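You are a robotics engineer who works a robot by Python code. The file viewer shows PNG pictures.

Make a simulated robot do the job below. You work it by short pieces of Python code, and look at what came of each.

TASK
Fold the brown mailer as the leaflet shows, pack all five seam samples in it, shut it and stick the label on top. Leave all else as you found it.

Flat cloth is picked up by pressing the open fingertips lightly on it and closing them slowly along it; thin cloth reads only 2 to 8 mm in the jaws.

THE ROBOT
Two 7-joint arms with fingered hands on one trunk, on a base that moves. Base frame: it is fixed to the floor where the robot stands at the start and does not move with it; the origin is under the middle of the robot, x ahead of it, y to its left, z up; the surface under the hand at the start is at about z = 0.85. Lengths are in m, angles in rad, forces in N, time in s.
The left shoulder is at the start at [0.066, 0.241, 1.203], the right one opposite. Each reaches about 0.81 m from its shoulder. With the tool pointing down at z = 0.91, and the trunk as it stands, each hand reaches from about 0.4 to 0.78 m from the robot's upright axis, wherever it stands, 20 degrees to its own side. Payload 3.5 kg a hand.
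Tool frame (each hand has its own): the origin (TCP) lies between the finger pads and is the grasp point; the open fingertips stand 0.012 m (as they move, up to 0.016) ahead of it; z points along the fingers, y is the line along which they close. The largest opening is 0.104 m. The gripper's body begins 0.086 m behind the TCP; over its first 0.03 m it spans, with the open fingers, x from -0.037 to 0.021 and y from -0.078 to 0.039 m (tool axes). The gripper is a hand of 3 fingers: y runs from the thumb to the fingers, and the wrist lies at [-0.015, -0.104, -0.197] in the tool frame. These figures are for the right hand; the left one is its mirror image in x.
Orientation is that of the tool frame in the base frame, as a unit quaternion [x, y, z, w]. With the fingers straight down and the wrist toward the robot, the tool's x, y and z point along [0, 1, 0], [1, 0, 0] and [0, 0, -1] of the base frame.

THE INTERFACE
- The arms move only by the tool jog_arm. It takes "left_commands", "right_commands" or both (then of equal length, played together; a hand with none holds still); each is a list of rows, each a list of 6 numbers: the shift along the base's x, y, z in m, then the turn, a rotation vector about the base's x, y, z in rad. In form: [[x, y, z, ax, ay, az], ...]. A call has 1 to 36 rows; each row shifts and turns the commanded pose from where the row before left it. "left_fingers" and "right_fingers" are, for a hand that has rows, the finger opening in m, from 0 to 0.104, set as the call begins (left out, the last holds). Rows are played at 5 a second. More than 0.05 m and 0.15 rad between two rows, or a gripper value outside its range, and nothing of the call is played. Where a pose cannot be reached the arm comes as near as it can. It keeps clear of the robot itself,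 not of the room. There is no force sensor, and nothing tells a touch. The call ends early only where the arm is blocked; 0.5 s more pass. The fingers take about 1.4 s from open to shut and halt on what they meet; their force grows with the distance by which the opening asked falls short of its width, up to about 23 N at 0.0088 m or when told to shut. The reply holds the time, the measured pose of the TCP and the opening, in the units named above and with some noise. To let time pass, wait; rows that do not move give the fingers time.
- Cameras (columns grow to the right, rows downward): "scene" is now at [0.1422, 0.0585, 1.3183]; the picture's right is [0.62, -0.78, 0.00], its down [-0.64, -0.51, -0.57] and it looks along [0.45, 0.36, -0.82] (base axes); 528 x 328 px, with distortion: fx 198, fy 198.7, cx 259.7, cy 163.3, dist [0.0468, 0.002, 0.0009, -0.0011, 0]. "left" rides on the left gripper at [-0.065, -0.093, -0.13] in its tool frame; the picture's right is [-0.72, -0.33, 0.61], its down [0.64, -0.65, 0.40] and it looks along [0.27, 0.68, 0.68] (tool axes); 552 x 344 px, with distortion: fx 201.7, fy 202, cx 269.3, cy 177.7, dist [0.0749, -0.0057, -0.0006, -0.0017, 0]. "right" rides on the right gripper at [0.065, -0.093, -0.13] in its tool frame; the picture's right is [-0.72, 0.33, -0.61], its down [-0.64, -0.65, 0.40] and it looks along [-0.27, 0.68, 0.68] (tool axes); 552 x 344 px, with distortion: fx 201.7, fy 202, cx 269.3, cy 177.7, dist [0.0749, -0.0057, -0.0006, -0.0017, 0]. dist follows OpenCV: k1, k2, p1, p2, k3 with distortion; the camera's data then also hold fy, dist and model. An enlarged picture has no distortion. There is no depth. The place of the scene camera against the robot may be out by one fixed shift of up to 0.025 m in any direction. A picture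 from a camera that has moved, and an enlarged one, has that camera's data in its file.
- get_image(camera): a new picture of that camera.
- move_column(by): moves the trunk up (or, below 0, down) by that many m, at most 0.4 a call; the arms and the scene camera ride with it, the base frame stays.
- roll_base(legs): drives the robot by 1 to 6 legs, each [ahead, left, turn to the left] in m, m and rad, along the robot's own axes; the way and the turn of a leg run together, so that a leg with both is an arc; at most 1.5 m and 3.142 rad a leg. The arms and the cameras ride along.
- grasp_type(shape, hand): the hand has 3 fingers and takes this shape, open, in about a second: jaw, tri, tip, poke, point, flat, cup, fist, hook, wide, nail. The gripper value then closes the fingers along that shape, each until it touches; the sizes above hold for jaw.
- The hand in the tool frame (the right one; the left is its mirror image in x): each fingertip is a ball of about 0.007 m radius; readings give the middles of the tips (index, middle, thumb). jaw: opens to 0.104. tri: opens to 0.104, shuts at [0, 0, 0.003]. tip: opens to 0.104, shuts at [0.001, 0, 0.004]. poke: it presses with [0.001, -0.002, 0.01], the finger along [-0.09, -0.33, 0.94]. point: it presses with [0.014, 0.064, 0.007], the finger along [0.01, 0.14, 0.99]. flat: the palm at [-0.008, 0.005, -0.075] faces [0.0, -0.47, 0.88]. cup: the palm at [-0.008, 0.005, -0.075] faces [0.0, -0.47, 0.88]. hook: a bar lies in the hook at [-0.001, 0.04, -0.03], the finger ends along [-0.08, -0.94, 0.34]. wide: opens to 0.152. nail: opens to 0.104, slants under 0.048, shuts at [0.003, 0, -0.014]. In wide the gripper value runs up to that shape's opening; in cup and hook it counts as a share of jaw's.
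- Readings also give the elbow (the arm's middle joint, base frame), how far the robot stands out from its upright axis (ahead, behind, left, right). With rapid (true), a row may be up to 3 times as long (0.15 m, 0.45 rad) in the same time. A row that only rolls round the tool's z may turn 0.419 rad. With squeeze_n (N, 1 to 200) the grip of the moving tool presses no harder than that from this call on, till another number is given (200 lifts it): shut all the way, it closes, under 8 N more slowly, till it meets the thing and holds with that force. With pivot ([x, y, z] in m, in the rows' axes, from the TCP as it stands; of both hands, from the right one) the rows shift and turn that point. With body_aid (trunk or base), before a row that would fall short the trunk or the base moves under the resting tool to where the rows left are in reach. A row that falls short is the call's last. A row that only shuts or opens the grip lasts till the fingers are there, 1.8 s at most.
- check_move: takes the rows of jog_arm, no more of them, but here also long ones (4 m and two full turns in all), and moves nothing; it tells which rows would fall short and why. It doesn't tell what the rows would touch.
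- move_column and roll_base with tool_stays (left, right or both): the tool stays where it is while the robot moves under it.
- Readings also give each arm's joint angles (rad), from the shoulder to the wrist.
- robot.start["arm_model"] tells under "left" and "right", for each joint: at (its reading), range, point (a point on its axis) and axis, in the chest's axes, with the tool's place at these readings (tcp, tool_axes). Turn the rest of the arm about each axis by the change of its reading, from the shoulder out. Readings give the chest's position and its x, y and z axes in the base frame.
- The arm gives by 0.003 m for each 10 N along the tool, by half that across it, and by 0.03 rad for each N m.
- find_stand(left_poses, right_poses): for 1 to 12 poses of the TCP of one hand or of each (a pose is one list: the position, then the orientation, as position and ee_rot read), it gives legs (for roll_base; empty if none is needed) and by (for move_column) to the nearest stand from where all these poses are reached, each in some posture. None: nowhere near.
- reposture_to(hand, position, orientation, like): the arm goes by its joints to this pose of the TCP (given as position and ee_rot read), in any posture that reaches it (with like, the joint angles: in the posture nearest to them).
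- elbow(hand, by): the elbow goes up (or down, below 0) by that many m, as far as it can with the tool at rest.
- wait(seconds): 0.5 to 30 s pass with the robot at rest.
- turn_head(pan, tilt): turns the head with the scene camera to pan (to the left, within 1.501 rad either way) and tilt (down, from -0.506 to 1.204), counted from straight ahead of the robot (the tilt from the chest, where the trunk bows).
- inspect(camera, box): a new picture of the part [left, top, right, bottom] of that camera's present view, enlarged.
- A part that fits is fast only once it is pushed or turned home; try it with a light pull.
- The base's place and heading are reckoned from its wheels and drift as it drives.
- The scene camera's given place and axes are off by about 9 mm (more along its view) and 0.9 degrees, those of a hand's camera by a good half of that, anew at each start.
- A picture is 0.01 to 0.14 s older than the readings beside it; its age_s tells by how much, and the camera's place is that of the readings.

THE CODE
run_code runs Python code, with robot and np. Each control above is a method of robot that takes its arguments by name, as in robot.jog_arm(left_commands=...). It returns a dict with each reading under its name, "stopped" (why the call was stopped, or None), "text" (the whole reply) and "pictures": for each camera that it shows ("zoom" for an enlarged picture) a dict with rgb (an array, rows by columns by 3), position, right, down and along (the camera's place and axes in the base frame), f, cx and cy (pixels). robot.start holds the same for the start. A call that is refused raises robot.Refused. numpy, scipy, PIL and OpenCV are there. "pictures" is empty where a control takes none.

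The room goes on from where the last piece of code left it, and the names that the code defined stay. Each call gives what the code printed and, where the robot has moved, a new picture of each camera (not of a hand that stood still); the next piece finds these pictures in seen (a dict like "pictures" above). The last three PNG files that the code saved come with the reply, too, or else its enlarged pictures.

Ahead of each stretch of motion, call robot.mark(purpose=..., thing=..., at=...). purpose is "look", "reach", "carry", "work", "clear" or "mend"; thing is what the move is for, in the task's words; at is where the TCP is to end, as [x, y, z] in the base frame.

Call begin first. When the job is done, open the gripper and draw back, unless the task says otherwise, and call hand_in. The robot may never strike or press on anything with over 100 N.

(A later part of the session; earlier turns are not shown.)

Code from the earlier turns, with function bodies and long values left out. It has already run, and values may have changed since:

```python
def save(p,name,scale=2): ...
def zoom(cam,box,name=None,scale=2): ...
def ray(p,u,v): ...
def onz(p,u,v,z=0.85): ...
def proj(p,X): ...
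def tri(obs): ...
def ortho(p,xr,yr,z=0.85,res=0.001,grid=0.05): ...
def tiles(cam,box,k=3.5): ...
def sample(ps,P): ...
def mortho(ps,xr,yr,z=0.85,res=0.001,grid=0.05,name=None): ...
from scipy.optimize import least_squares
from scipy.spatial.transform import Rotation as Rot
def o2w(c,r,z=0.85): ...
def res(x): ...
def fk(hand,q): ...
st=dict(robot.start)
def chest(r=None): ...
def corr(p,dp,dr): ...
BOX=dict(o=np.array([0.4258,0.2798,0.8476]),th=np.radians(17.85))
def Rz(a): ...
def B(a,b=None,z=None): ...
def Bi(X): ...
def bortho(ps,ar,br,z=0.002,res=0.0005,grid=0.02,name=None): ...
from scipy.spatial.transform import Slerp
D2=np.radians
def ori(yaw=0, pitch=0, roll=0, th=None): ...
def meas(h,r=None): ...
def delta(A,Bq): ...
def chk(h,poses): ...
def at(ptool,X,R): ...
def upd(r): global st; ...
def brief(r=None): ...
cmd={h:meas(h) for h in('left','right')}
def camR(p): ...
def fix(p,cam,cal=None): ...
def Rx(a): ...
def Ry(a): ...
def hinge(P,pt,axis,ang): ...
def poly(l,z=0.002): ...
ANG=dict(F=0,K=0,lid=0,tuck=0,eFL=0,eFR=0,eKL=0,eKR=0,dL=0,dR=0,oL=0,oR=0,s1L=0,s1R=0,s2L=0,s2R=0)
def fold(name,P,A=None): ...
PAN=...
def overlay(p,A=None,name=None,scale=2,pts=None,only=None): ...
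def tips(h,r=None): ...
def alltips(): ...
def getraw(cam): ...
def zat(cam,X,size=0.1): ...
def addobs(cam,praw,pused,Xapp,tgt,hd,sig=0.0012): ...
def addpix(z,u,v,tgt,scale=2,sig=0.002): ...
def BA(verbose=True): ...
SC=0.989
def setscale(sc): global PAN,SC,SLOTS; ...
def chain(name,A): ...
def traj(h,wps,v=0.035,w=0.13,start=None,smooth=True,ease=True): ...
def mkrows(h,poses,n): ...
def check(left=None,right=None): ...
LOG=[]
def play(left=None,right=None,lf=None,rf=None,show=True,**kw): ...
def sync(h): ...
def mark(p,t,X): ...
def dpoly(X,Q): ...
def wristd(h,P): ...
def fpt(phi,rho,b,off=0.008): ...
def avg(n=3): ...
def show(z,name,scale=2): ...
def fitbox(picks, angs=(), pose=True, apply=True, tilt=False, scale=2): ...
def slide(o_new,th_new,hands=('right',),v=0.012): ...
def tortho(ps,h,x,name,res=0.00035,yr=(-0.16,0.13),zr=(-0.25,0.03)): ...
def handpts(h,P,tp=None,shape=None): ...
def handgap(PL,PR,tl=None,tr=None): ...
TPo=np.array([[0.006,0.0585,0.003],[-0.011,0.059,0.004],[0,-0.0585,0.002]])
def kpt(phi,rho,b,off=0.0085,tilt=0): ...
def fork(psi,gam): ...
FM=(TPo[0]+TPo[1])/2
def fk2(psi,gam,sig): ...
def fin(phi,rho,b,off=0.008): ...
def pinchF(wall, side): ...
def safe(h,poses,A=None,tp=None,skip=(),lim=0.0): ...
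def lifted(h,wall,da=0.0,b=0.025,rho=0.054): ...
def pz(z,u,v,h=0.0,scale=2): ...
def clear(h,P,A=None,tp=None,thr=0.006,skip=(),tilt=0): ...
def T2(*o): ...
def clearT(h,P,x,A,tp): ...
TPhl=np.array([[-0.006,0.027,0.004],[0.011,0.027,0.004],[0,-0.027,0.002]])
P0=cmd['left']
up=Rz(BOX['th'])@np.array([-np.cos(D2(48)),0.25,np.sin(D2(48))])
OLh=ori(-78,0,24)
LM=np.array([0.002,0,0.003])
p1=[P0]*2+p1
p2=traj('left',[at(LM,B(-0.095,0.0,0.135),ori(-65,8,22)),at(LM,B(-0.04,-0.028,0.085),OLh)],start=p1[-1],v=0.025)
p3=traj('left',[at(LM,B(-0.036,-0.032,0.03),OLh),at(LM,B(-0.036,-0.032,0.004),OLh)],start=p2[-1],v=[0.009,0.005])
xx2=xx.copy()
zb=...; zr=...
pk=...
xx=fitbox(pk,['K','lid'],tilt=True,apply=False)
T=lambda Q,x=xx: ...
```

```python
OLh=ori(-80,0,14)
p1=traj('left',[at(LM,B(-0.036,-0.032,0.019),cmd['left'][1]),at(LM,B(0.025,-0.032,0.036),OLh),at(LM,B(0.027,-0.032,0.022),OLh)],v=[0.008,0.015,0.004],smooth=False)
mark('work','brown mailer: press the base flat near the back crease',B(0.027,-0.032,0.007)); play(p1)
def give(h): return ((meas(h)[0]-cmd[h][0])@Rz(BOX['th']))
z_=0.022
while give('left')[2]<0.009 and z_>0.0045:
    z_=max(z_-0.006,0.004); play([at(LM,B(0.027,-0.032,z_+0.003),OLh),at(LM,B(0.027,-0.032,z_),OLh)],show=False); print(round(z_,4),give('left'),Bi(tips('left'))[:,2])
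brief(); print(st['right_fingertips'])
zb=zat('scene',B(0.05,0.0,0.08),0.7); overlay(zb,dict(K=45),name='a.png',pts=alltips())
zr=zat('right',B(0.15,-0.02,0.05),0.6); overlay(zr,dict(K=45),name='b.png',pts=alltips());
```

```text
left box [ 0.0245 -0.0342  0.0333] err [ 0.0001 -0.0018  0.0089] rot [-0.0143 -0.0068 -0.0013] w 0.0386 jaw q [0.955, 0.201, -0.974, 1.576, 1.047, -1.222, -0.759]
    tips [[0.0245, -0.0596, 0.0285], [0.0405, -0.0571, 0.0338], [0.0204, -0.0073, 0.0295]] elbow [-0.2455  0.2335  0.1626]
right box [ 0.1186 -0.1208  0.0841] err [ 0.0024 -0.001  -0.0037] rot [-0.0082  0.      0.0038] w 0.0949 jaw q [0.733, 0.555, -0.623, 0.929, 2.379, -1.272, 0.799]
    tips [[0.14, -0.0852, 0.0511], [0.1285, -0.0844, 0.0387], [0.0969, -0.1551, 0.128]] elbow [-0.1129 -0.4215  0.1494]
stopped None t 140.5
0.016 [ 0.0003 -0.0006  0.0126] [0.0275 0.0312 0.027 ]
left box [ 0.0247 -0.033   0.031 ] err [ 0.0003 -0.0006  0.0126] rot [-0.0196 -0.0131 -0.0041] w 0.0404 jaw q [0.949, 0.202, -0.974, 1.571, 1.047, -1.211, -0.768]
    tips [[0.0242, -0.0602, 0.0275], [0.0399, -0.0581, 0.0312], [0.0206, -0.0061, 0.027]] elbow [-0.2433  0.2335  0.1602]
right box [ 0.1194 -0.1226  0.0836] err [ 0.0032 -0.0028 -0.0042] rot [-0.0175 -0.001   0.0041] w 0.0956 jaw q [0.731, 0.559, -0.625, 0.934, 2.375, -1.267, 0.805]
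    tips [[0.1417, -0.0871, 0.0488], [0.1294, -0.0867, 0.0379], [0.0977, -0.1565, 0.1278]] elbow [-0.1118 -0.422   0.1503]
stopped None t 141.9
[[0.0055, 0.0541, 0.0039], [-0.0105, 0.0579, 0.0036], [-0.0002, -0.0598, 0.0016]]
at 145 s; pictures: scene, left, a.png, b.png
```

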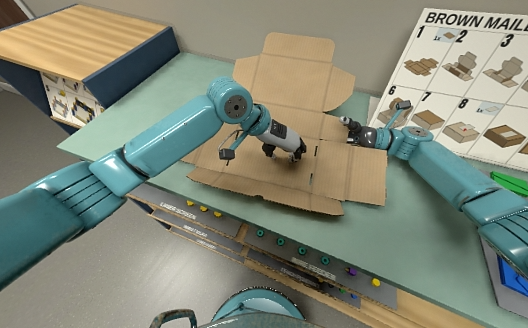

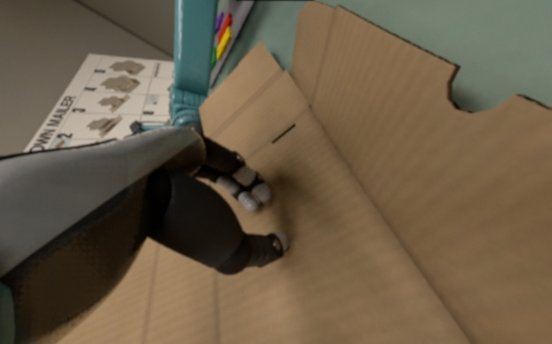

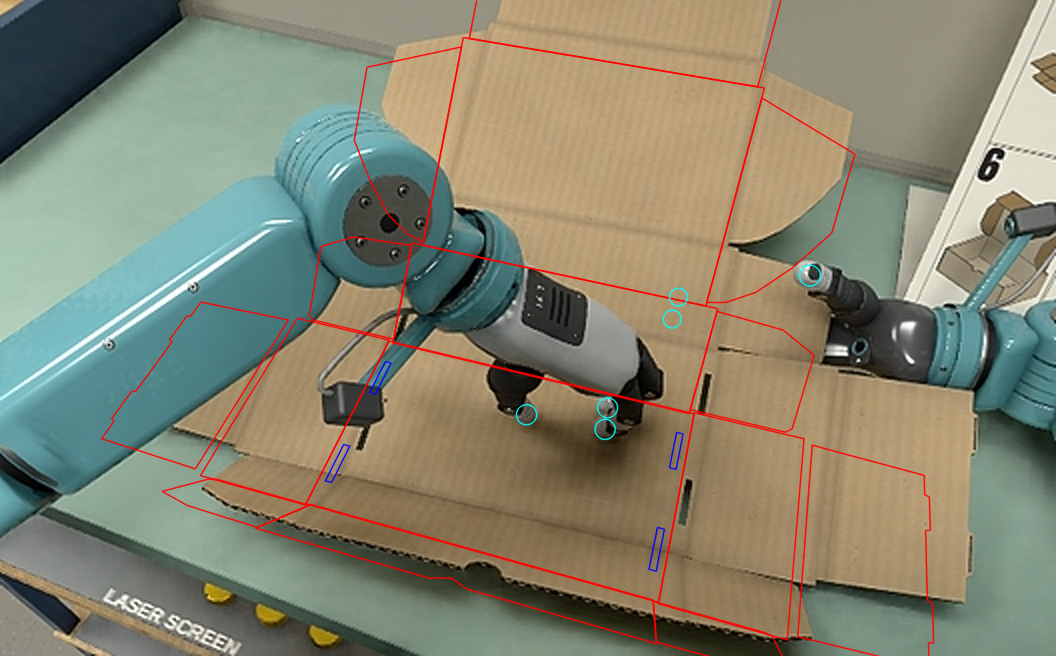

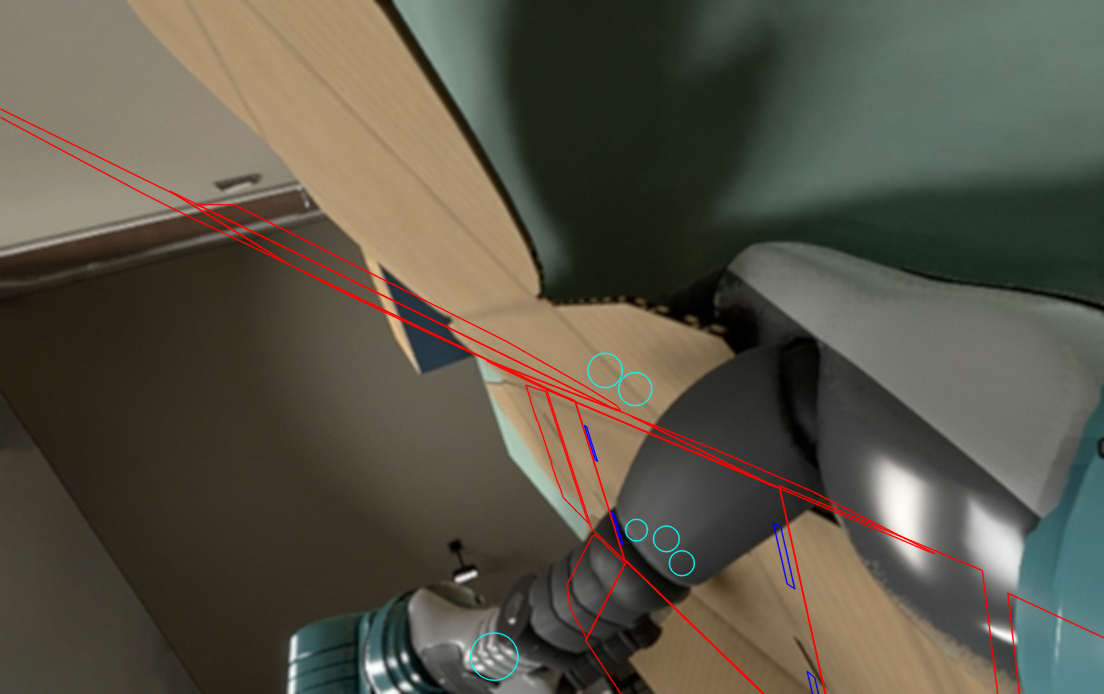

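```python
pk=[(zb,704,393,'base',40.8,-112.6),(zb,686,501,'base',-40.8,-112.6),(zb,729,244,'lid',158,-108),(zr,540,294,'lid',158,-108),(zb,852,113,'dR',274,-177),(zb,843,173,'dR',221,-177),(zb,382,104,'dL',221,177),(zb,397,47,'dL',274,177),(zb,975,393,'iR',71.5,-281.5),(zb,965,601,'iR',-71.5,-281.5),(zb,174,429,'iL',-71.5,281.5),(zb,720,348,'base',79,-116.5),(zb,811,638,'eFR',-138,-189),(zb,202,489,'eFL',-138,189),(zb,490,25,'lid',305.5,108),(zb,765,72,'lid',305.5,-108)]
xx=fitbox(pk,['K','lid','F','oR','dR'],tilt=True,apply=False)
T=lambda Q,x=xx: np.r_[x[:2],0]+(Rot.from_rotvec([x[4],x[5],0]).apply(Q)+[0,0,x[3]])@Rz(x[2]).T
print(T(PAN['base']),T(fold('K',PAN['K'],dict(K=xx[6])))); print(clearT('right',meas('right'),xx,dict(K=xx[6],lid=xx[7]),None))
z1=zat('scene',B(0.11,-0.2,0.04),0.1); show(z1,'a.png')
z2=zat('left',B(0.11,-0.15,0.04),0.25); show(z2,'b.png')
```

```text
move [ 0.0376 -0.0122] turn 1.92 [ 0.0054 -0.0194 -0.2967] {'K': 16.6, 'lid': -7.6, 'F': 50.4, 'oR': 9.1, 'dR': 1.8} res mm [ 1.9  1.6  1.6  2.1  2.2  2.4  4.6  4.2  2.7  3.  14.4  1.   3.2 10.9  2.2  6.5]
[[-0.0326 -0.1334 -0.0128]
 [ 0.1139 -0.1281  0.032 ]
 [ 0.1066  0.1091  0.0275]
 [-0.0399  0.1038 -0.0174]] [[ 0.1135 -0.1246  0.0318]
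 [ 0.1778 -0.1218  0.0745]
 [ 0.1707  0.1085  0.0701]
 [ 0.1065  0.1057  0.0274]]
{'thenar/eKR': -0.0, 'finger/K': -0.001, 'finger/eKR': 0.005, 'finger/table': 0.009, 'palm/eKR': -0.003, 'palm/table': 0.011, 'palm/oR': 0.003, 'palm/iR': 0.004, 'wrist/iR': -0.004}
at 149 s; pictures: a.png, b.png
```

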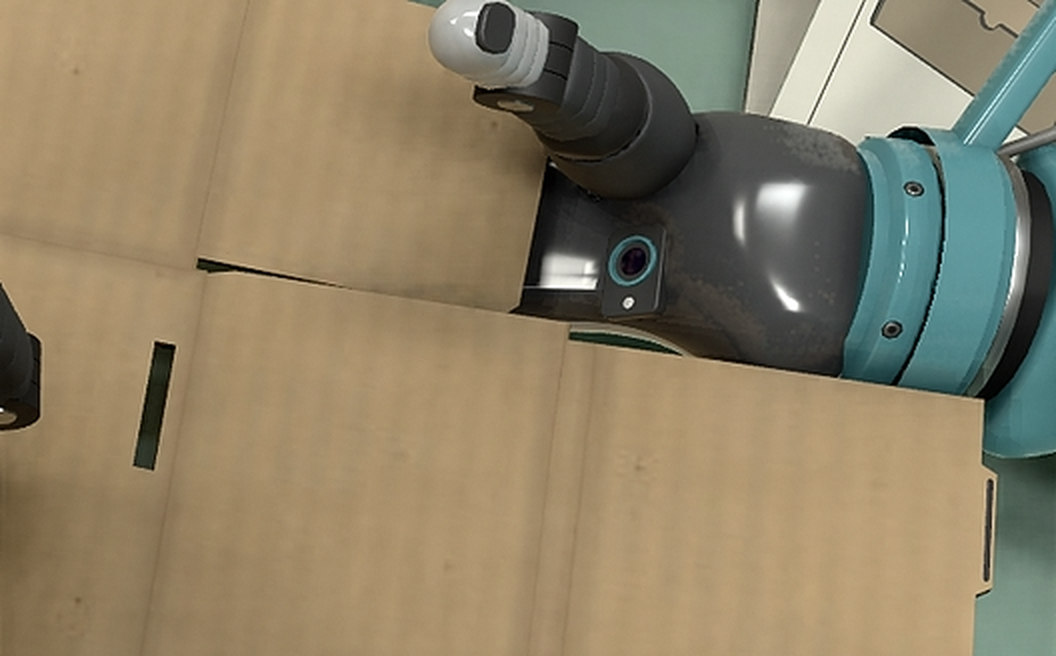

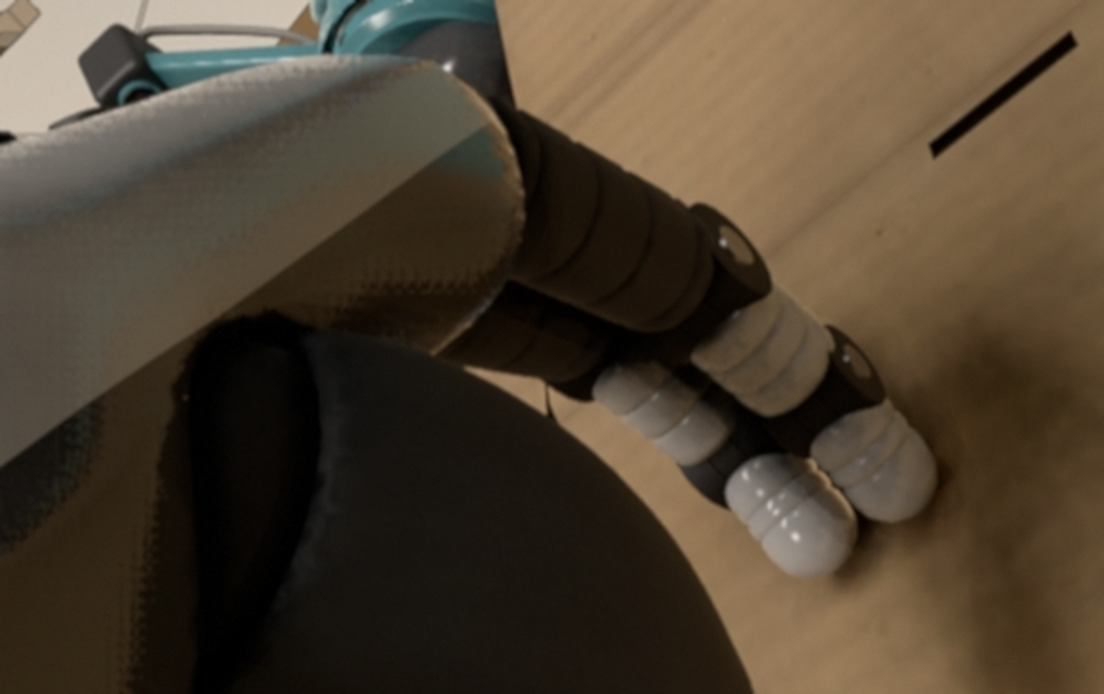

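```python
p1=traj('left',[at(LM,B(0.02,-0.029,0.018),OLh),at(LM,B(-0.005,-0.02,0.012),OLh),at(LM,B(-0.023,-0.016,0.004),OLh)],v=0.006)
mark('mend','brown mailer: draw it forward and press the base flat',p1[-1][0]); play(p1); print(st['right_fingertips'])
zb=zat('scene',B(0.05,0.0,0.08),0.7); show(zb,'a.png')
zr=zat('right',B(0.15,-0.02,0.05),0.6); show(zr,'b.png')
```

```text
left box [-0.0232 -0.0201  0.0208] err [ 0.0024 -0.0037  0.0144] rot [-0.0293 -0.0279  0.0006] w 0.0381 jaw q [0.841, 0.332, -0.977, 1.803, 0.998, -1.203, -0.689]
    tips [[-0.0246, -0.0468, 0.0158], [-0.0077, -0.044, 0.0219], [-0.0267, 0.0073, 0.0169]] elbow [-0.2791  0.2618  0.1426]
right box [ 0.1166 -0.1208  0.0876] err [ 0.0004 -0.001  -0.0002] rot [-0.0025 -0.0003  0.0033] w 0.0948 jaw q [0.728, 0.557, -0.621, 0.942, 2.381, -1.264, 0.806]
    tips [[0.1376, -0.0868, 0.0568], [0.1265, -0.0842, 0.0424], [0.0949, -0.1553, 0.1313]] elbow [-0.1139 -0.4203  0.1485]
stopped None t 151.7
[[0.006, 0.0499, 0.0045], [-0.0105, 0.0579, 0.0036], [-0.0002, -0.0598, 0.0016]]
at 154 s; pictures: scene, left, a.png, b.png
```

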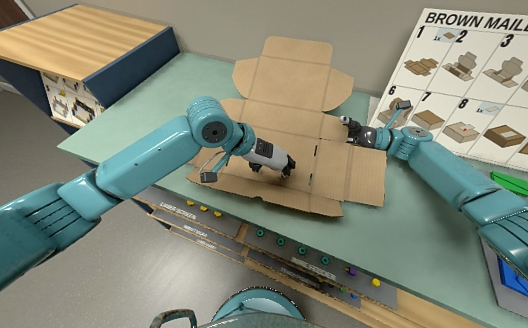

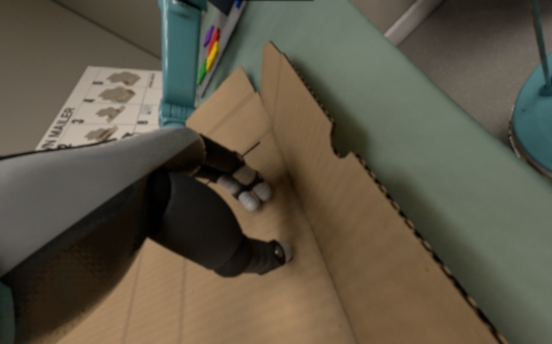

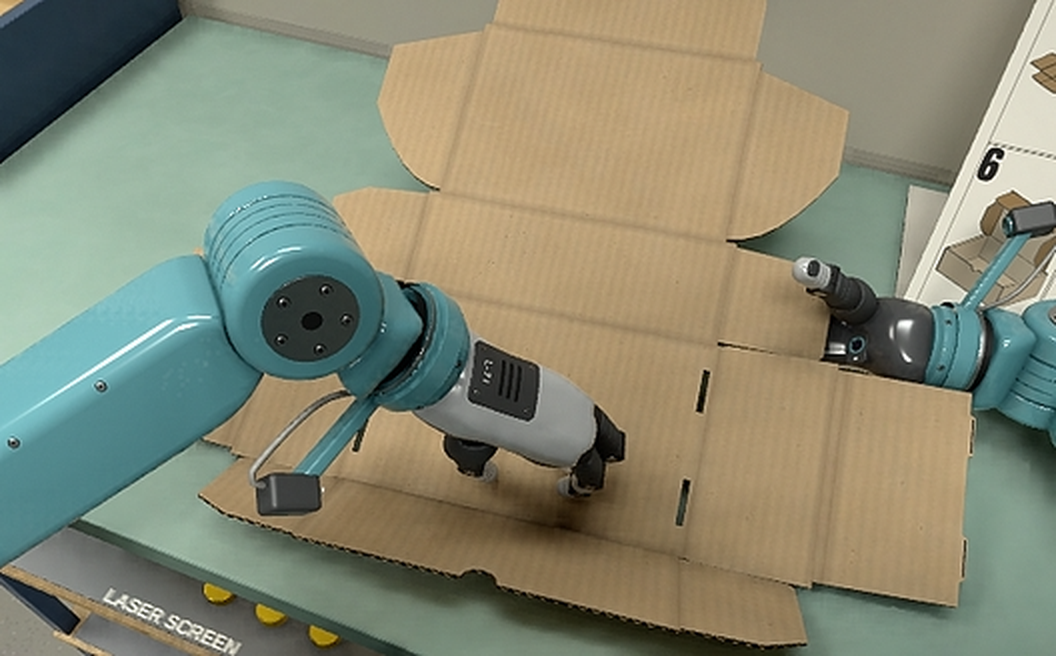

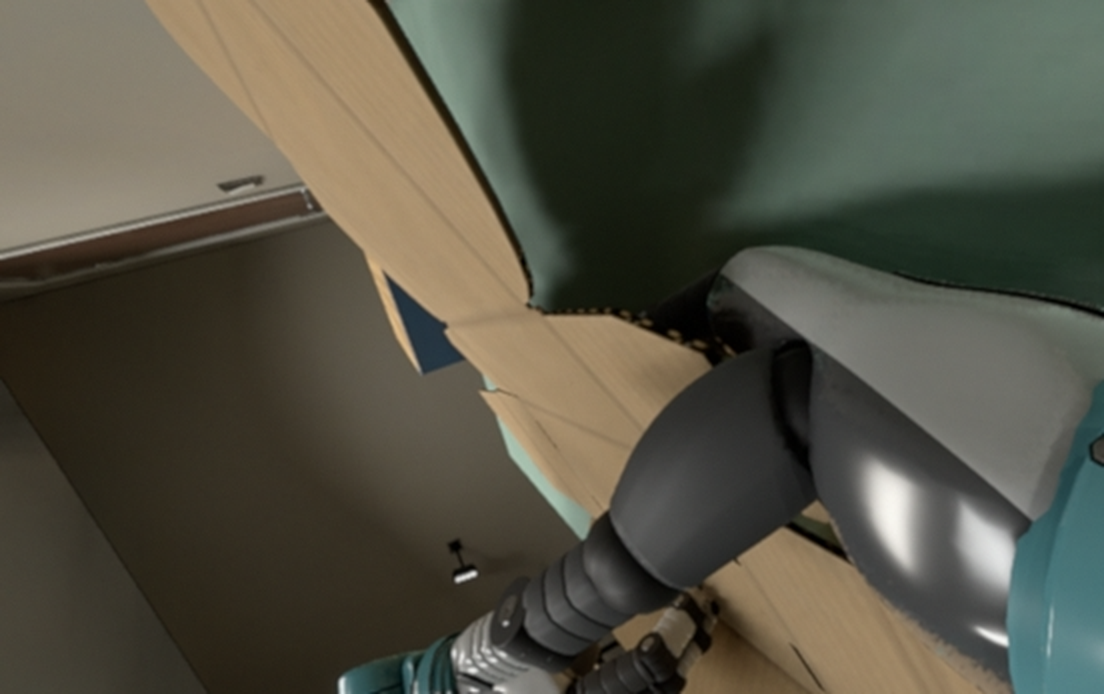

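```python
def fitT(picks,angs,scale=2):
    def f(x,full=False):
        A=dict(ANG); A.update(dict(zip(angs,x[4:]))); out=[]
        for z,u,v,pn,a,b in picks:
            P=hinge(fold(pn,[[a*SC/1000,b*SC/1000,0.002]],A),(-0.0775*SC,0,0),(0,-1,0),x[3])[0]; X=B(np.r_[x[:2],0]+Rz(D2(x[2]))@P)
            o,d=ray(z,(u+.5)/scale-.5,(v+.5)/scale-.5); out+=list(((X-o)-d*((X-o)@d))*1000)
        return np.array(out+list(x[4:]*0.003))
    so=least_squares(f,np.zeros(4+len(angs)),x_scale=[.01,.01]+[3]*(2+len(angs))); x=so.x
    print('move',x[:2],'turn',x[2].round(2),'tilt',x[3].round(1),dict(zip(angs,x[4:].round(1).tolist())),np.linalg.norm(so.fun[:3*len(picks)].reshape(-1,3),axis=1).round(1))
    BOX['o']=B(x[0],x[1],0); BOX['th']+=D2(x[2]); ANG.update(dict(zip(angs,x[4:].tolist()))); return x[3]
pk=[(zb,703,391,'base',40.8,-112.6),(zb,683,502,'base',-40.8,-112.6),(zb,727,240,'lid',158,-108),(zr,528,305,'lid',158,-108),(zb,440,189,'lid',158,108),(zb,848,112,'dR',274,-177),(zb,839,171,'dR',221,-177),(zb,377,103,'dL',221,177),(zb,393,45,'dL',274,177),(zb,969,394,'iR',71.5,-281.5),(zb,956,607,'iR',-71.5,-281.5),(zb,718,344,'base',79,-116.5),(zb,806,645,'eFR',-138,-189),(zb,198,495,'eFL',-138,189)]
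tilt=fitT(pk,['K','lid','F','oR']); brief(); print(BOX)
print(clear('right',meas('right'),tilt=tilt))
```

```text
move [ 0.0312 -0.0087] turn 2.26 tilt 16.6 {'K': 8.3, 'lid': 0.4, 'F': 44.5, 'oR': 4.0} [0.3 0.4 1.2 1.1 0.8 0.8 3.7 0.4 1.1 0.1 0.5 0.8 0.9 0.7]
left box [-0.0549 -0.0093  0.0208] err [ 0.0023 -0.0038  0.0144] rot [-0.0304 -0.0267  0.0006] w 0.0381 jaw q [0.841, 0.332, -0.977, 1.803, 0.998, -1.203, -0.689]
    tips [[-0.0573, -0.0359, 0.0158], [-0.0403, -0.0337, 0.0219], [-0.0573, 0.0183, 0.0169]] elbow [-0.2995  0.2825  0.1426]
right box [ 0.0809 -0.1154  0.0876] err [ 0.0003 -0.001  -0.0002] rot [-0.0025 -0.0002  0.0033] w 0.0948 jaw q [0.728, 0.557, -0.621, 0.942, 2.381, -1.264, 0.806]
    tips [[0.1032, -0.0822, 0.0568], [0.0923, -0.0792, 0.0424], [0.0578, -0.149, 0.1313]] elbow [-0.1612 -0.4055  0.1485]
stopped None t 151.7
{'o': array([0.46  , 0.2689, 0.8514]), 'th': np.float64(0.08455747378689141)}
{'thenar/eKR': -0.002, 'finger/K': 0.003, 'palm/eKR': 0.003, 'palm/iR': 0.004, 'wrist/iR': -0.006}
at 154 s; pictures: none, as the robot has not moved
```

```python
Oin=fk2(34,41,8)
pr=traj('right',[at(FM,B(0.108,-0.097,0.047),Oin),at(FM,B(0.136,-0.099,0.045),Oin)],v=0.008)
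pl=[at(LM,Bi_+np.array([0,0,0.005]),OLh) for Bi_ in [cmd['left'][0]+OLh@LM]]
print(clear('right',pr[-1],dict(K=8),tilt=12),clear('right',pr[-1],dict(K=45,oR=0)),wristd('right',pr[-1]))
OLh=ori(-84,0,10)
p2=traj('left',[at(LM,B(-0.054,-0.01,0.03),cmd['left'][1]),at(LM,B(-0.04,-0.015,0.075),OLh),at(LM,B(0.03,-0.03,0.082),OLh)],v=[0.008,0.014,0.02],start=pl[-1])
if check(pl+p2,pr):
    mark('mend','brown mailer: right fingers to the top of the back wall',pr[-1][0]); play(pl,pr)
    mark('mend','brown mailer: left hand to the back of the base',p2[-1][0]); play(p2)
    zb=zat('scene',B(0.05,0.0,0.08),0.7); show(zb,'a.png')
    zr=zat('right',B(0.15,-0.02,0.05),0.6); show(zr,'b.png')
```

```text
{'finger/K': -0.001, 'finger/lid': 0.003, 'finger/eKR': -0.001, 'finger/dR': 0.002, 'wrist/leaf': 0.02} {'finger/dR': 0.005, 'finger/K': 0.005, 'finger/eKR': 0.005, 'wrist/leaf': 0.02} 0.5713596353007983
left: every row is in reach
right: every row is in reach
left box [-0.0547 -0.008   0.0203] err [ 0.0025 -0.0025  0.0089] rot [-0.0187 -0.0165  0.0022] w 0.0389 jaw q [0.846, 0.333, -0.981, 1.803, 0.998, -1.215, -0.684]
    tips [[-0.0548, -0.036, 0.0155], [-0.0387, -0.0356, 0.0193], [-0.0578, 0.0196, 0.0165]] elbow [-0.3     0.2835  0.1434]
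right box [ 0.1149 -0.1359  0.0853] err [ 0.0003 -0.0012 -0.0013] rot [-0.0044  0.0031  0.0011] w 0.0948 jaw q [0.897, 0.49, -0.628, 0.616, 2.327, -1.429, 0.681]
    tips [[0.137, -0.103, 0.0567], [0.1291, -0.1014, 0.0397], [0.089, -0.1681, 0.1286]] elbow [-0.1273 -0.3812  0.1712]
stopped None t 159.1
left box [ 0.0282 -0.0297  0.0861] err [0.0007 0.0006 0.0015] rot [-0.0023 -0.0004 -0.0025] w 0.0383 jaw q [1.136, 0.08, -0.925, 1.34, 1.187, -1.342, -0.82]
    tips [[0.0263, -0.0575, 0.0812], [0.043, -0.0551, 0.0838], [0.0257, -0.0019, 0.0828]] elbow [-0.223   0.2276  0.2059]
right box [ 0.1147 -0.1365  0.0865] err [ 0.0001 -0.0017 -0.0001] rot [-0.0018  0.0034  0.0018] w 0.095 jaw q [0.895, 0.49, -0.627, 0.616, 2.328, -1.429, 0.679]
    tips [[0.1369, -0.1051, 0.057], [0.1289, -0.1018, 0.041], [0.0889, -0.1688, 0.1297]] elbow [-0.1273 -0.3812  0.1712]
stopped None t 162.2
at 165 s; pictures: scene, right, left, a.png, b.png
```

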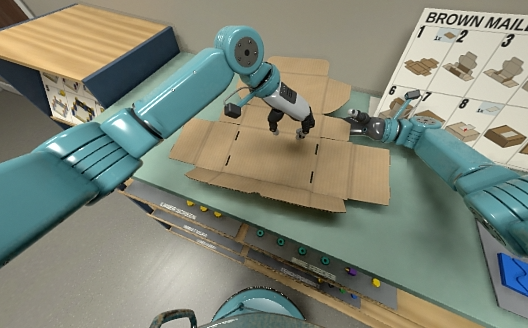

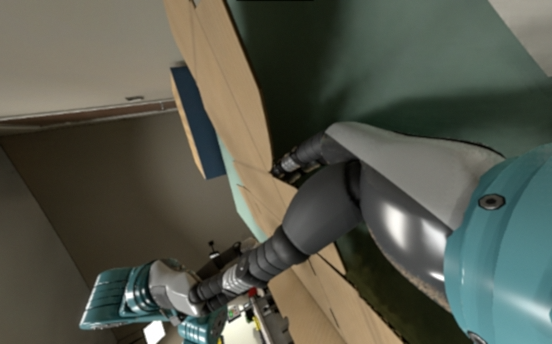

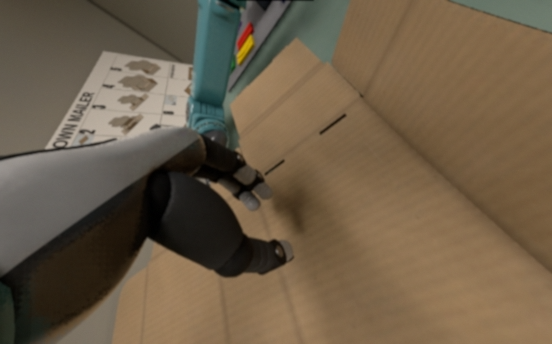

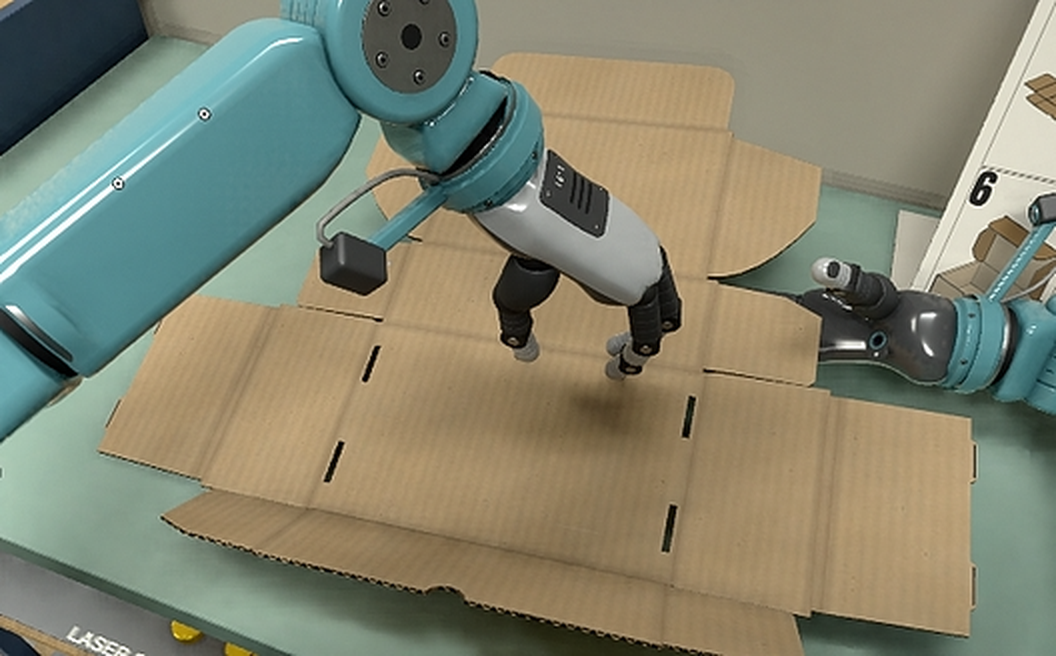

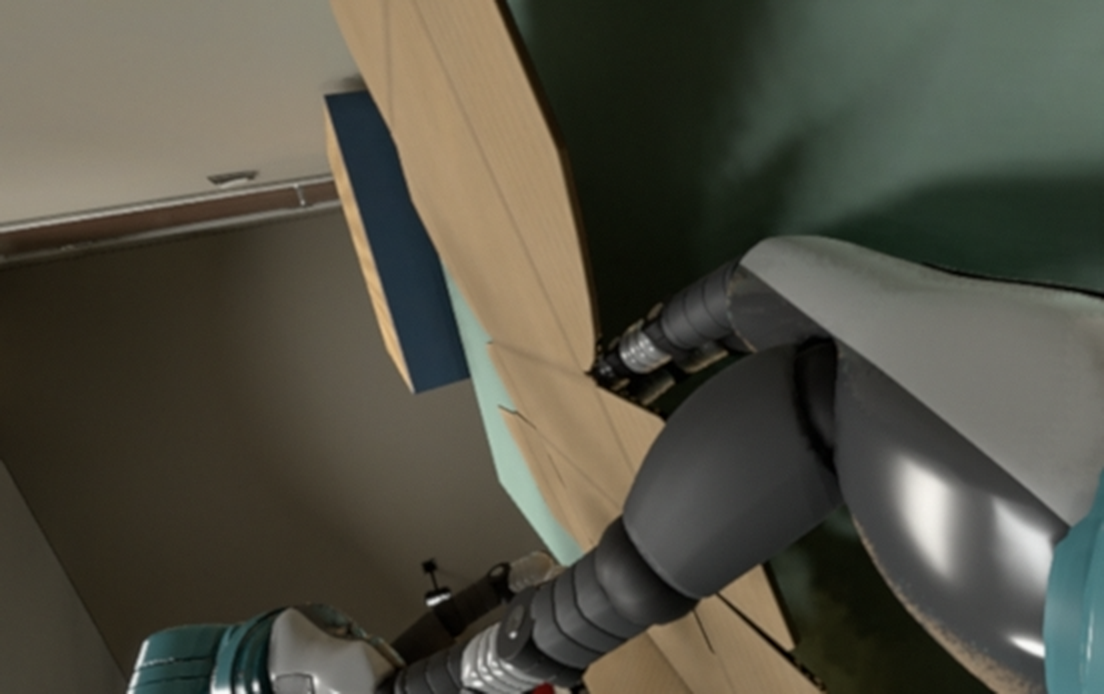

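```python
mark('work','brown mailer: press the base flat near the back crease',B(0.033,-0.03,0.007))
play(traj('left',[at(LM,B(0.032,-0.03,0.03),OLh)],v=0.012),show=False); z_=0.03; print(give('left'),give('right'))
while give('left')[2]<0.011 and z_>0.0045:
    z0=z_; z_=max(z_-0.009,0.004); play([at(LM,B(0.033,-0.03,t),OLh) for t in np.linspace(z0,z_,4)[1:]],show=False); print(round(z_,4),give('left'),give('right'),Bi(tips('left'))[:,2])
brief(); print(st['right_fingertips'])
zb=zat('scene',B(0.05,0.0,0.08),0.7); overlay(zb,dict(K=43,oR=0),name='a.png',pts=alltips())
zr=zat('right',B(0.15,-0.02,0.05),0.6); show(zr,'b.png')
```

```text
[ 0.0013 -0.0016  0.0045] [ 0.0011 -0.0007 -0.0012]
0.021 [-0.0008 -0.002   0.0049] [ 0.0013 -0.0012 -0.0012] [0.0244 0.0269 0.0257]
0.012 [ 0.0001 -0.0007  0.0051] [ 0.0014 -0.0009 -0.0008] [0.0152 0.0184 0.017 ]
0.004 [ 0.0007 -0.0027  0.0077] [ 0.0005 -0.0018 -0.0011] [0.0095 0.0131 0.0124]
left box [ 0.0312 -0.033   0.0143] err [ 0.0007 -0.0027  0.0077] rot [-0.0201 -0.0046 -0.0041] w 0.0415 jaw q [1.033, 0.063, -0.955, 1.218, 1.157, -1.206, -0.96]
    tips [[0.0286, -0.0596, 0.0095], [0.0458, -0.0587, 0.0131], [0.0296, -0.0039, 0.0124]] elbow [-0.2386  0.2145  0.1745]
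right box [ 0.1151 -0.1365  0.0855] err [ 0.0005 -0.0018 -0.0011] rot [-0.0055  0.0025 -0.0012] w 0.0947 jaw q [0.897, 0.49, -0.628, 0.614, 2.327, -1.428, 0.681]
    tips [[0.1389, -0.105, 0.056], [0.1294, -0.1021, 0.0399], [0.0892, -0.1686, 0.1288]] elbow [-0.1273 -0.3812  0.1712]
stopped None t 171.7
[[0.006, 0.0487, 0.0047], [-0.0105, 0.0579, 0.0036], [-0.0002, -0.0598, 0.0016]]
at 175 s; pictures: scene, left, a.png, b.png
```

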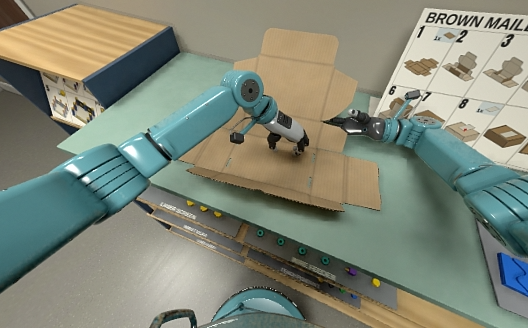

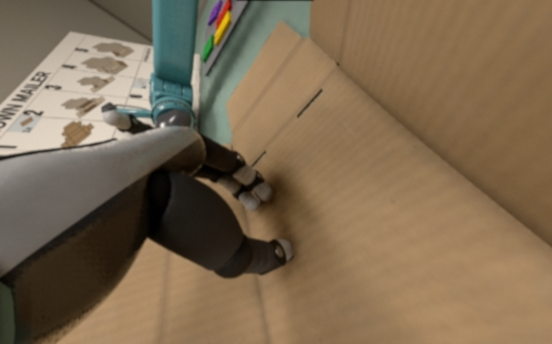

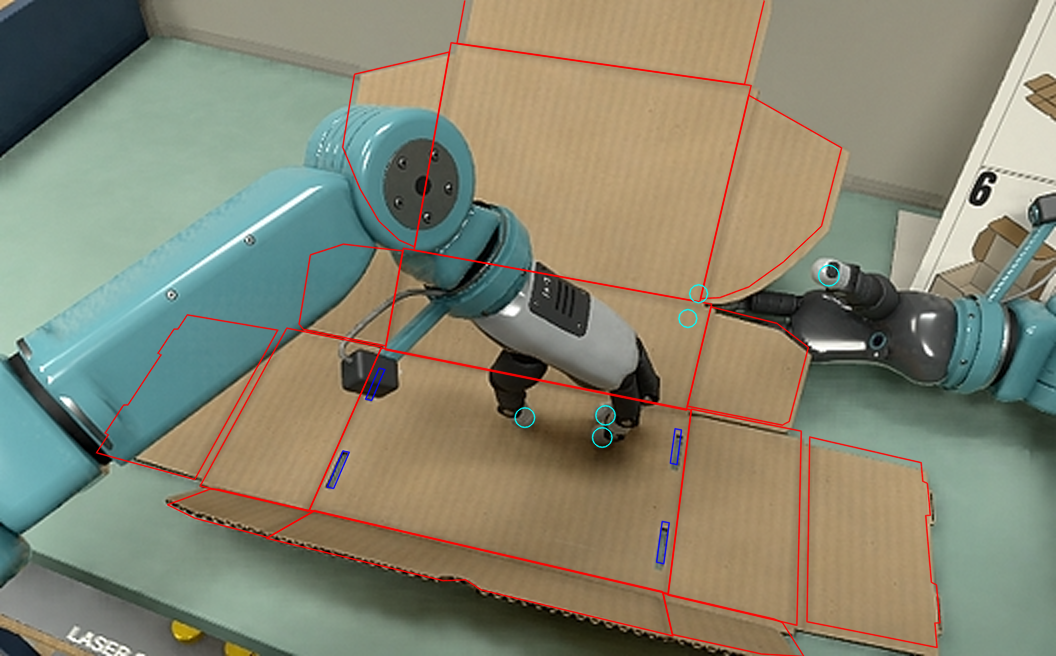

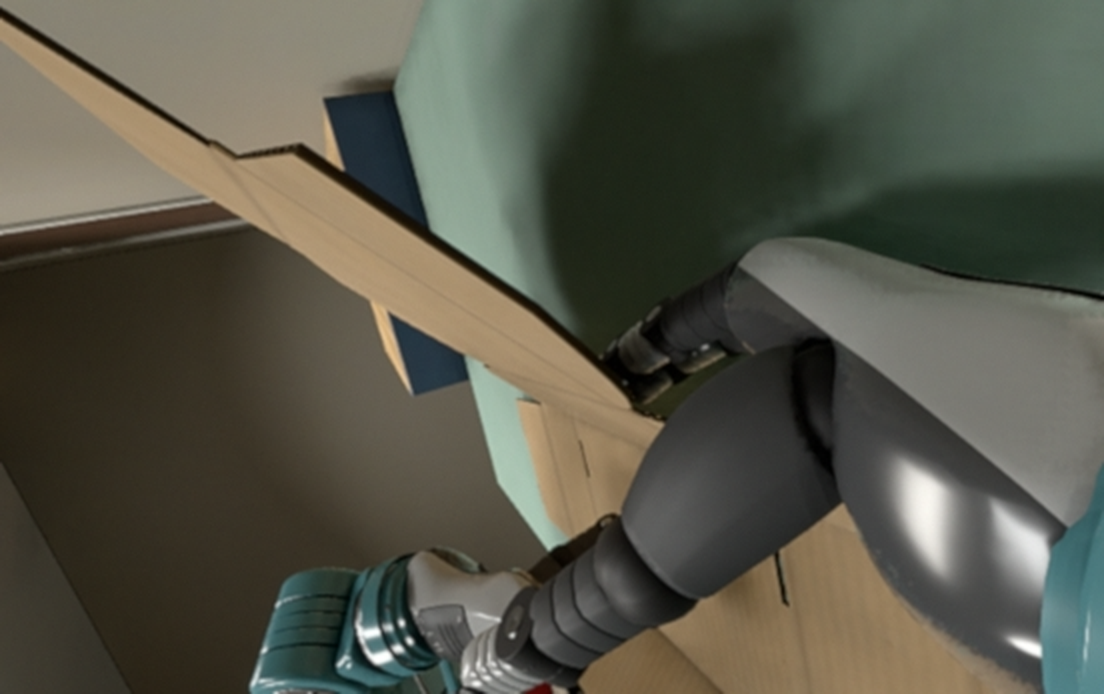

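```python
ANG.update(K=43,lid=0,oR=0)
pk=[(zb,678,448,'base',40.8,-112.6),(zb,663,546,'base',-40.8,-112.6),(zb,337,472,'base',-40.8,112.6),(zb,705,304,'lid',158,-108),(zr,632,406,'lid',158,-108),(zb,850,152,'dR',274,-177),(zb,830,228,'dR',221,-177),(zr,300,145,'dR',274,-177),(zb,924,468,'iR',71.5,-281.5),(zb,938,651,'iR',-71.5,-281.5),(zb,167,503,'eFL',-138,189)]
tilt=fitT(pk,['K','lid','F']); brief()
def kmax(P,tp):
    for K in range(110,160,2):
        c=clear('left',P,dict(K=K,lid=0),tp,thr=0.002)
        if any(k.split('/')[1] in('K','lid','tuck','dL','eKL') for k in c): return K-2,{k:v for k,v in c.items() if k.split('/')[1] not in('base','table')}
for a_ in(0.028,0.005,-0.02):
    for yaw,pit,rol in((-80,0,35),(-60,0,35),(-70,0,42),(-45,15,25),(-30,25,10),(-50,20,30),(-10,30,0),(-20,38,0)):
        R=ori(yaw,pit,rol); P=at(LM if pit==0 else TPhl[2],B(a_,-0.03,0.01),R); print(a_,yaw,pit,rol,kmax(P,TPhl),round(wristd('left',P),2))
```

```text
move [-0.0013 -0.0021] turn -0.63 tilt -0.8 {'K': 44.8, 'lid': 0.7, 'F': 43.9} [1.9 0.9 2.7 0.7 5.3 1.  2.8 0.8 1.1 1.8 1.1]
left box [ 0.0328 -0.0305  0.0143] err [ 0.0008 -0.0027  0.0077] rot [-0.0201 -0.0048 -0.0041] w 0.0415 jaw q [1.033, 0.063, -0.955, 1.218, 1.157, -1.206, -0.96]
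    tips [[0.0304, -0.0571, 0.0095], [0.0477, -0.056, 0.0131], [0.0308, -0.0014, 0.0124]] elbow [-0.2397  0.214   0.1745]
right box [ 0.1178 -0.1331  0.0855] err [ 0.0006 -0.0018 -0.0011] rot [-0.0056  0.0024 -0.0012] w 0.0947 jaw q [0.897, 0.49, -0.628, 0.614, 2.327, -1.428, 0.681]
    tips [[0.1412, -0.1013, 0.056], [0.1318, -0.0985, 0.0399], [0.0923, -0.1654, 0.1288]] elbow [-0.1219 -0.3804  0.1712]
stopped None t 171.7
0.028 -80 0 35 (122, {'wrist/lid': -0.004, 'wrist/tuck': -0.005}) 0.44
0.028 -60 0 35 (116, {'finger/K': 0.001}) 0.43
0.028 -70 0 42 (126, {'finger/K': 0.001, 'finger/lid': 0.001, 'cam/F': -0.005}) 0.42
0.028 -45 15 25 (108, {'finger/K': -0.007, 'finger/lid': -0.01, 'palm/lid': -0.002}) 0.44
0.028 -30 25 10 (108, {'finger/K': -0.006, 'finger/lid': -0.009, 'palm/lid': -0.01}) 0.44
0.028 -50 20 30 (108, {'finger/K': -0.008, 'finger/lid': -0.003, 'cam/F': -0.01}) 0.43
0.028 -10 30 0 (108, {'finger/lid': -0.012, 'palm/lid': -0.007}) 0.43
0.028 -20 38 0 (108, {'finger/K': -0.002, 'finger/lid': -0.01, 'cam/F': -0.003}) 0.43
0.005 -80 0 35 (126, {'wrist/lid': -0.001, 'wrist/tuck': -0.004}) 0.42
0.005 -60 0 35 (128, {'finger/lid': 0.001}) 0.41
0.005 -70 0 42 (132, {'wrist/lid': 0.002, 'wrist/tuck': 0.002}) 0.4
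0.005 -45 15 25 (110, {'finger/K': 0.001}) 0.42
0.005 -30 25 10 (108, {'finger/K': -0.008, 'finger/lid': -0.007}) 0.42
0.005 -50 20 30 (118, {'finger/K': 0.0, 'finger/lid': 0.0}) 0.41
0.005 -10 30 0 (108, {'finger/K': -0.01, 'finger/lid': -0.009}) 0.41
0.005 -20 38 0 (108, {'finger/K': -0.003, 'finger/lid': -0.005}) 0.41
-0.02 -80 0 35 (130, {'wrist/tuck': -0.003}) 0.39
-0.02 -60 0 35 (134, {'wrist/lid': 0.0, 'wrist/tuck': -0.008}) 0.39
-0.02 -70 0 42 (136, {'wrist/tuck': -0.001}) 0.38
-0.02 -45 15 25 (126, {'finger/lid': -0.001, 'palm/lid': 0.001}) 0.4
-0.02 -30 25 10 (118, {'finger/lid': 0.0}) 0.39
-0.02 -50 20 30 (130, {'finger/lid': 0.001}) 0.39
-0.02 -10 30 0 (116, {'finger/lid': 0.001}) 0.39
-0.02 -20 38 0 (120, {'finger/lid': -0.001}) 0.39
at 175 s; pictures: none, as the robot has not moved
```

```python
KS=np.array([(45,34,41,8),(55,48,42,12),(70,66,42,14),(90,88,42,16),(105,100,46,16),(120,113,52,14),(135,128,62,10),(150,145,76,5),(162,160,86,2),(176,174,93,0)],float)
def KPose(phi,rho=0.066,b=-0.098,off=0.008):
    ps_,g_,s_=[np.interp(phi,KS[:,0],KS[:,i]) for i in(1,2,3)]; return at(FM,kpt(phi,rho,b,off),fk2(ps_,g_,s_))
up_=[KPose(f,np.interp(f,[45,70],[0.073,0.066])) for f in np.arange(50,97,6.5)]
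dn_=[KPose(f) for f in(88,78,67,56,49)]
OL2=ori(-80,0,16); pl=[at(LM,B(0.0345,-0.0278,0.004),R_) for R_ in Slerp([0,1],Rot.from_matrix([cmd['left'][1],OL2]))(np.linspace(0.3,1,4)).as_matrix()]
print([clear('left',pl[-1],dict(K=97),TPhl)],[clear('right',P,dict(K=f),TPo) for P,f in zip(up_,np.arange(50,97,6.5))][::3])
if check(pl,up_+dn_):
    mark('work','brown mailer: fold the back wall up',up_[-1][0]); play(pl,up_)
    zb=zat('scene',B(0.05,0.0,0.1),0.7); overlay(zb,dict(K=95),name='a.png',pts=alltips())
    play(right=dn_)
    zb=zat('scene',B(0.05,0.0,0.08),0.7); overlay(zb,dict(K=49),name='b.png',pts=alltips())
    zr=zat('right',B(0.15,-0.02,0.08),0.6); overlay(zr,dict(K=49),name='c.png',pts=tips('right'))
```

```text
[{'thumb/base': 0.003, 'finger/base': 0.003, 'thumb/table': 0.006, 'finger/table': 0.006}] [{'finger/K': 0.002, 'finger/eKR': 0.003}, {'finger/K': 0.004, 'finger/eKR': 0.004}, {'finger/K': 0.005, 'finger/eKR': 0.005}]
left: every row is in reach
right: every row is in reach
Traceback (most recent call last):
  File "code65", line 10, in <module>
    mark('work','brown mailer: fold the back wall up',up_[-1][0]); play(pl,up_)
                                                                   ~~~~^^^^^^^^
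  File "code17", line 49, in play
    r=upd(robot.jog_arm(**a)); LOG.append(r['text'])
          ~~~~~~~~~~~~~^^^^^
Refused: row 2 steps farther than a row can; nothing moved
at 178 s; pictures: scene
```

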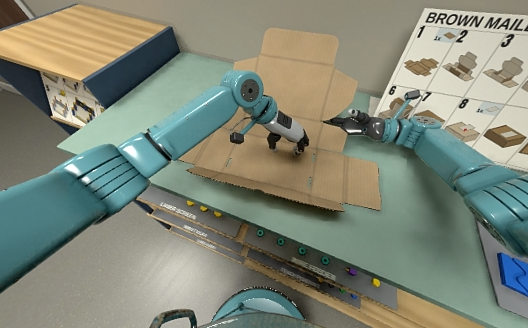

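```python
def mix(A,Bq,t): return (A[0]*(1-t)+Bq[0]*t,Rot.from_rotvec(Rot.from_matrix(Bq[1]@A[1].T).as_rotvec()*t).as_matrix()@A[1])
play0=play
def play(left=None,right=None,**kw):
    H={h:list(P) for h,P in(('left',left),('right',right)) if P}; n=max(len(P) for P in H.values()); O={h:[] for h in H}; c={h:cmd[h] for h in H}
    for i in range(n):
        t={h:H[h][min(i,len(H[h])-1)] for h in H}; ds=[np.array(delta(c[h],t[h])) for h in H]
        k=int(np.ceil(max(max(np.linalg.norm(d[:3])/0.049,np.linalg.norm(d[3:])/0.148,1e-3) for d in ds)))
        for h in H: O[h]+=[mix(c[h],t[h],(j+1)/k) for j in range(k)]
        c=t
    return play0(O.get('left'),O.get('right'),**kw)
def KPose(phi,rho=0.066,b=-0.098,off=0.008,ophi=None):
    ps_,g_,s_=[np.interp(ophi or phi,KS[:,0],KS[:,i]) for i in(1,2,3)]; return at(FM,kpt(phi,rho,b,off),fk2(ps_,g_,s_))
up_=[KPose(f,np.interp(f,[45,70],[0.073,0.066]),ophi=45+(f-45)*0.75) for f in np.arange(50,97,6.5)]
dn_=[KPose(f,ophi=np.interp(f,[49,95],[66,83])) for f in(88,78,67,56,49)]
mark('work','brown mailer: fold the back wall up',up_[-1][0]); play(pl,up_)
zb=zat('scene',B(0.05,0.0,0.1),0.7); overlay(zb,dict(K=95),name='a.png',pts=alltips())
play(right=dn_)
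zb=zat('scene',B(0.05,0.0,0.08),0.7); overlay(zb,dict(K=49),name='b.png',pts=alltips())
zr=zat('right',B(0.15,-0.02,0.08),0.6); overlay(zr,dict(K=49),name='c.png',pts=tips('right'));
```

```text
left box [ 0.0297 -0.0297  0.0154] err [-0.0021 -0.0014  0.0091] rot [-0.0153 -0.0064 -0.0074] w 0.0402 jaw q [0.981, 0.115, -0.979, 1.377, 1.026, -1.138, -0.848]
    tips [[0.0302, -0.0586, 0.0095], [0.046, -0.0544, 0.0154], [0.0257, -0.0029, 0.0121]] elbow [-0.2529  0.2292  0.1638]
right box [ 0.0401 -0.1372  0.0891] err [ 0.0021 -0.0013  0.0014] rot [ 0.0021 -0.0089 -0.0038] w 0.0946 jaw q [0.668, 0.714, -0.559, 1.26, 2.178, -1.204, 0.213]
    tips [[0.0738, -0.1028, 0.079], [0.0787, -0.1019, 0.0619], [-0.005, -0.1725, 0.1062]] elbow [-0.1689 -0.453   0.1596]
stopped None t 180.6
left box [ 0.0314 -0.0302  0.0153] err [-0.0004 -0.002   0.009 ] rot [-0.0215 -0.0067 -0.0063] w 0.0391 jaw q [0.981, 0.115, -0.977, 1.377, 1.026, -1.134, -0.85]
    tips [[0.0314, -0.0588, 0.01], [0.0477, -0.0549, 0.0154], [0.0273, -0.0034, 0.0118]] elbow [-0.2567  0.2246  0.1633]
right box [ 0.0918 -0.1337  0.0777] err [ 0.0008 -0.0001  0.0009] rot [-0.0008  0.0042  0.0018] w 0.0944 jaw q [0.853, 0.552, -0.607, 0.803, 2.213, -1.368, 0.34]
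    tips [[0.1258, -0.1004, 0.0575], [0.1221, -0.1001, 0.0399], [0.052, -0.1664, 0.1081]] elbow [-0.1313 -0.3998  0.1641]
stopped None t 183.9
at 187 s; pictures: scene, right, left, a.png, b.png, c.png
```

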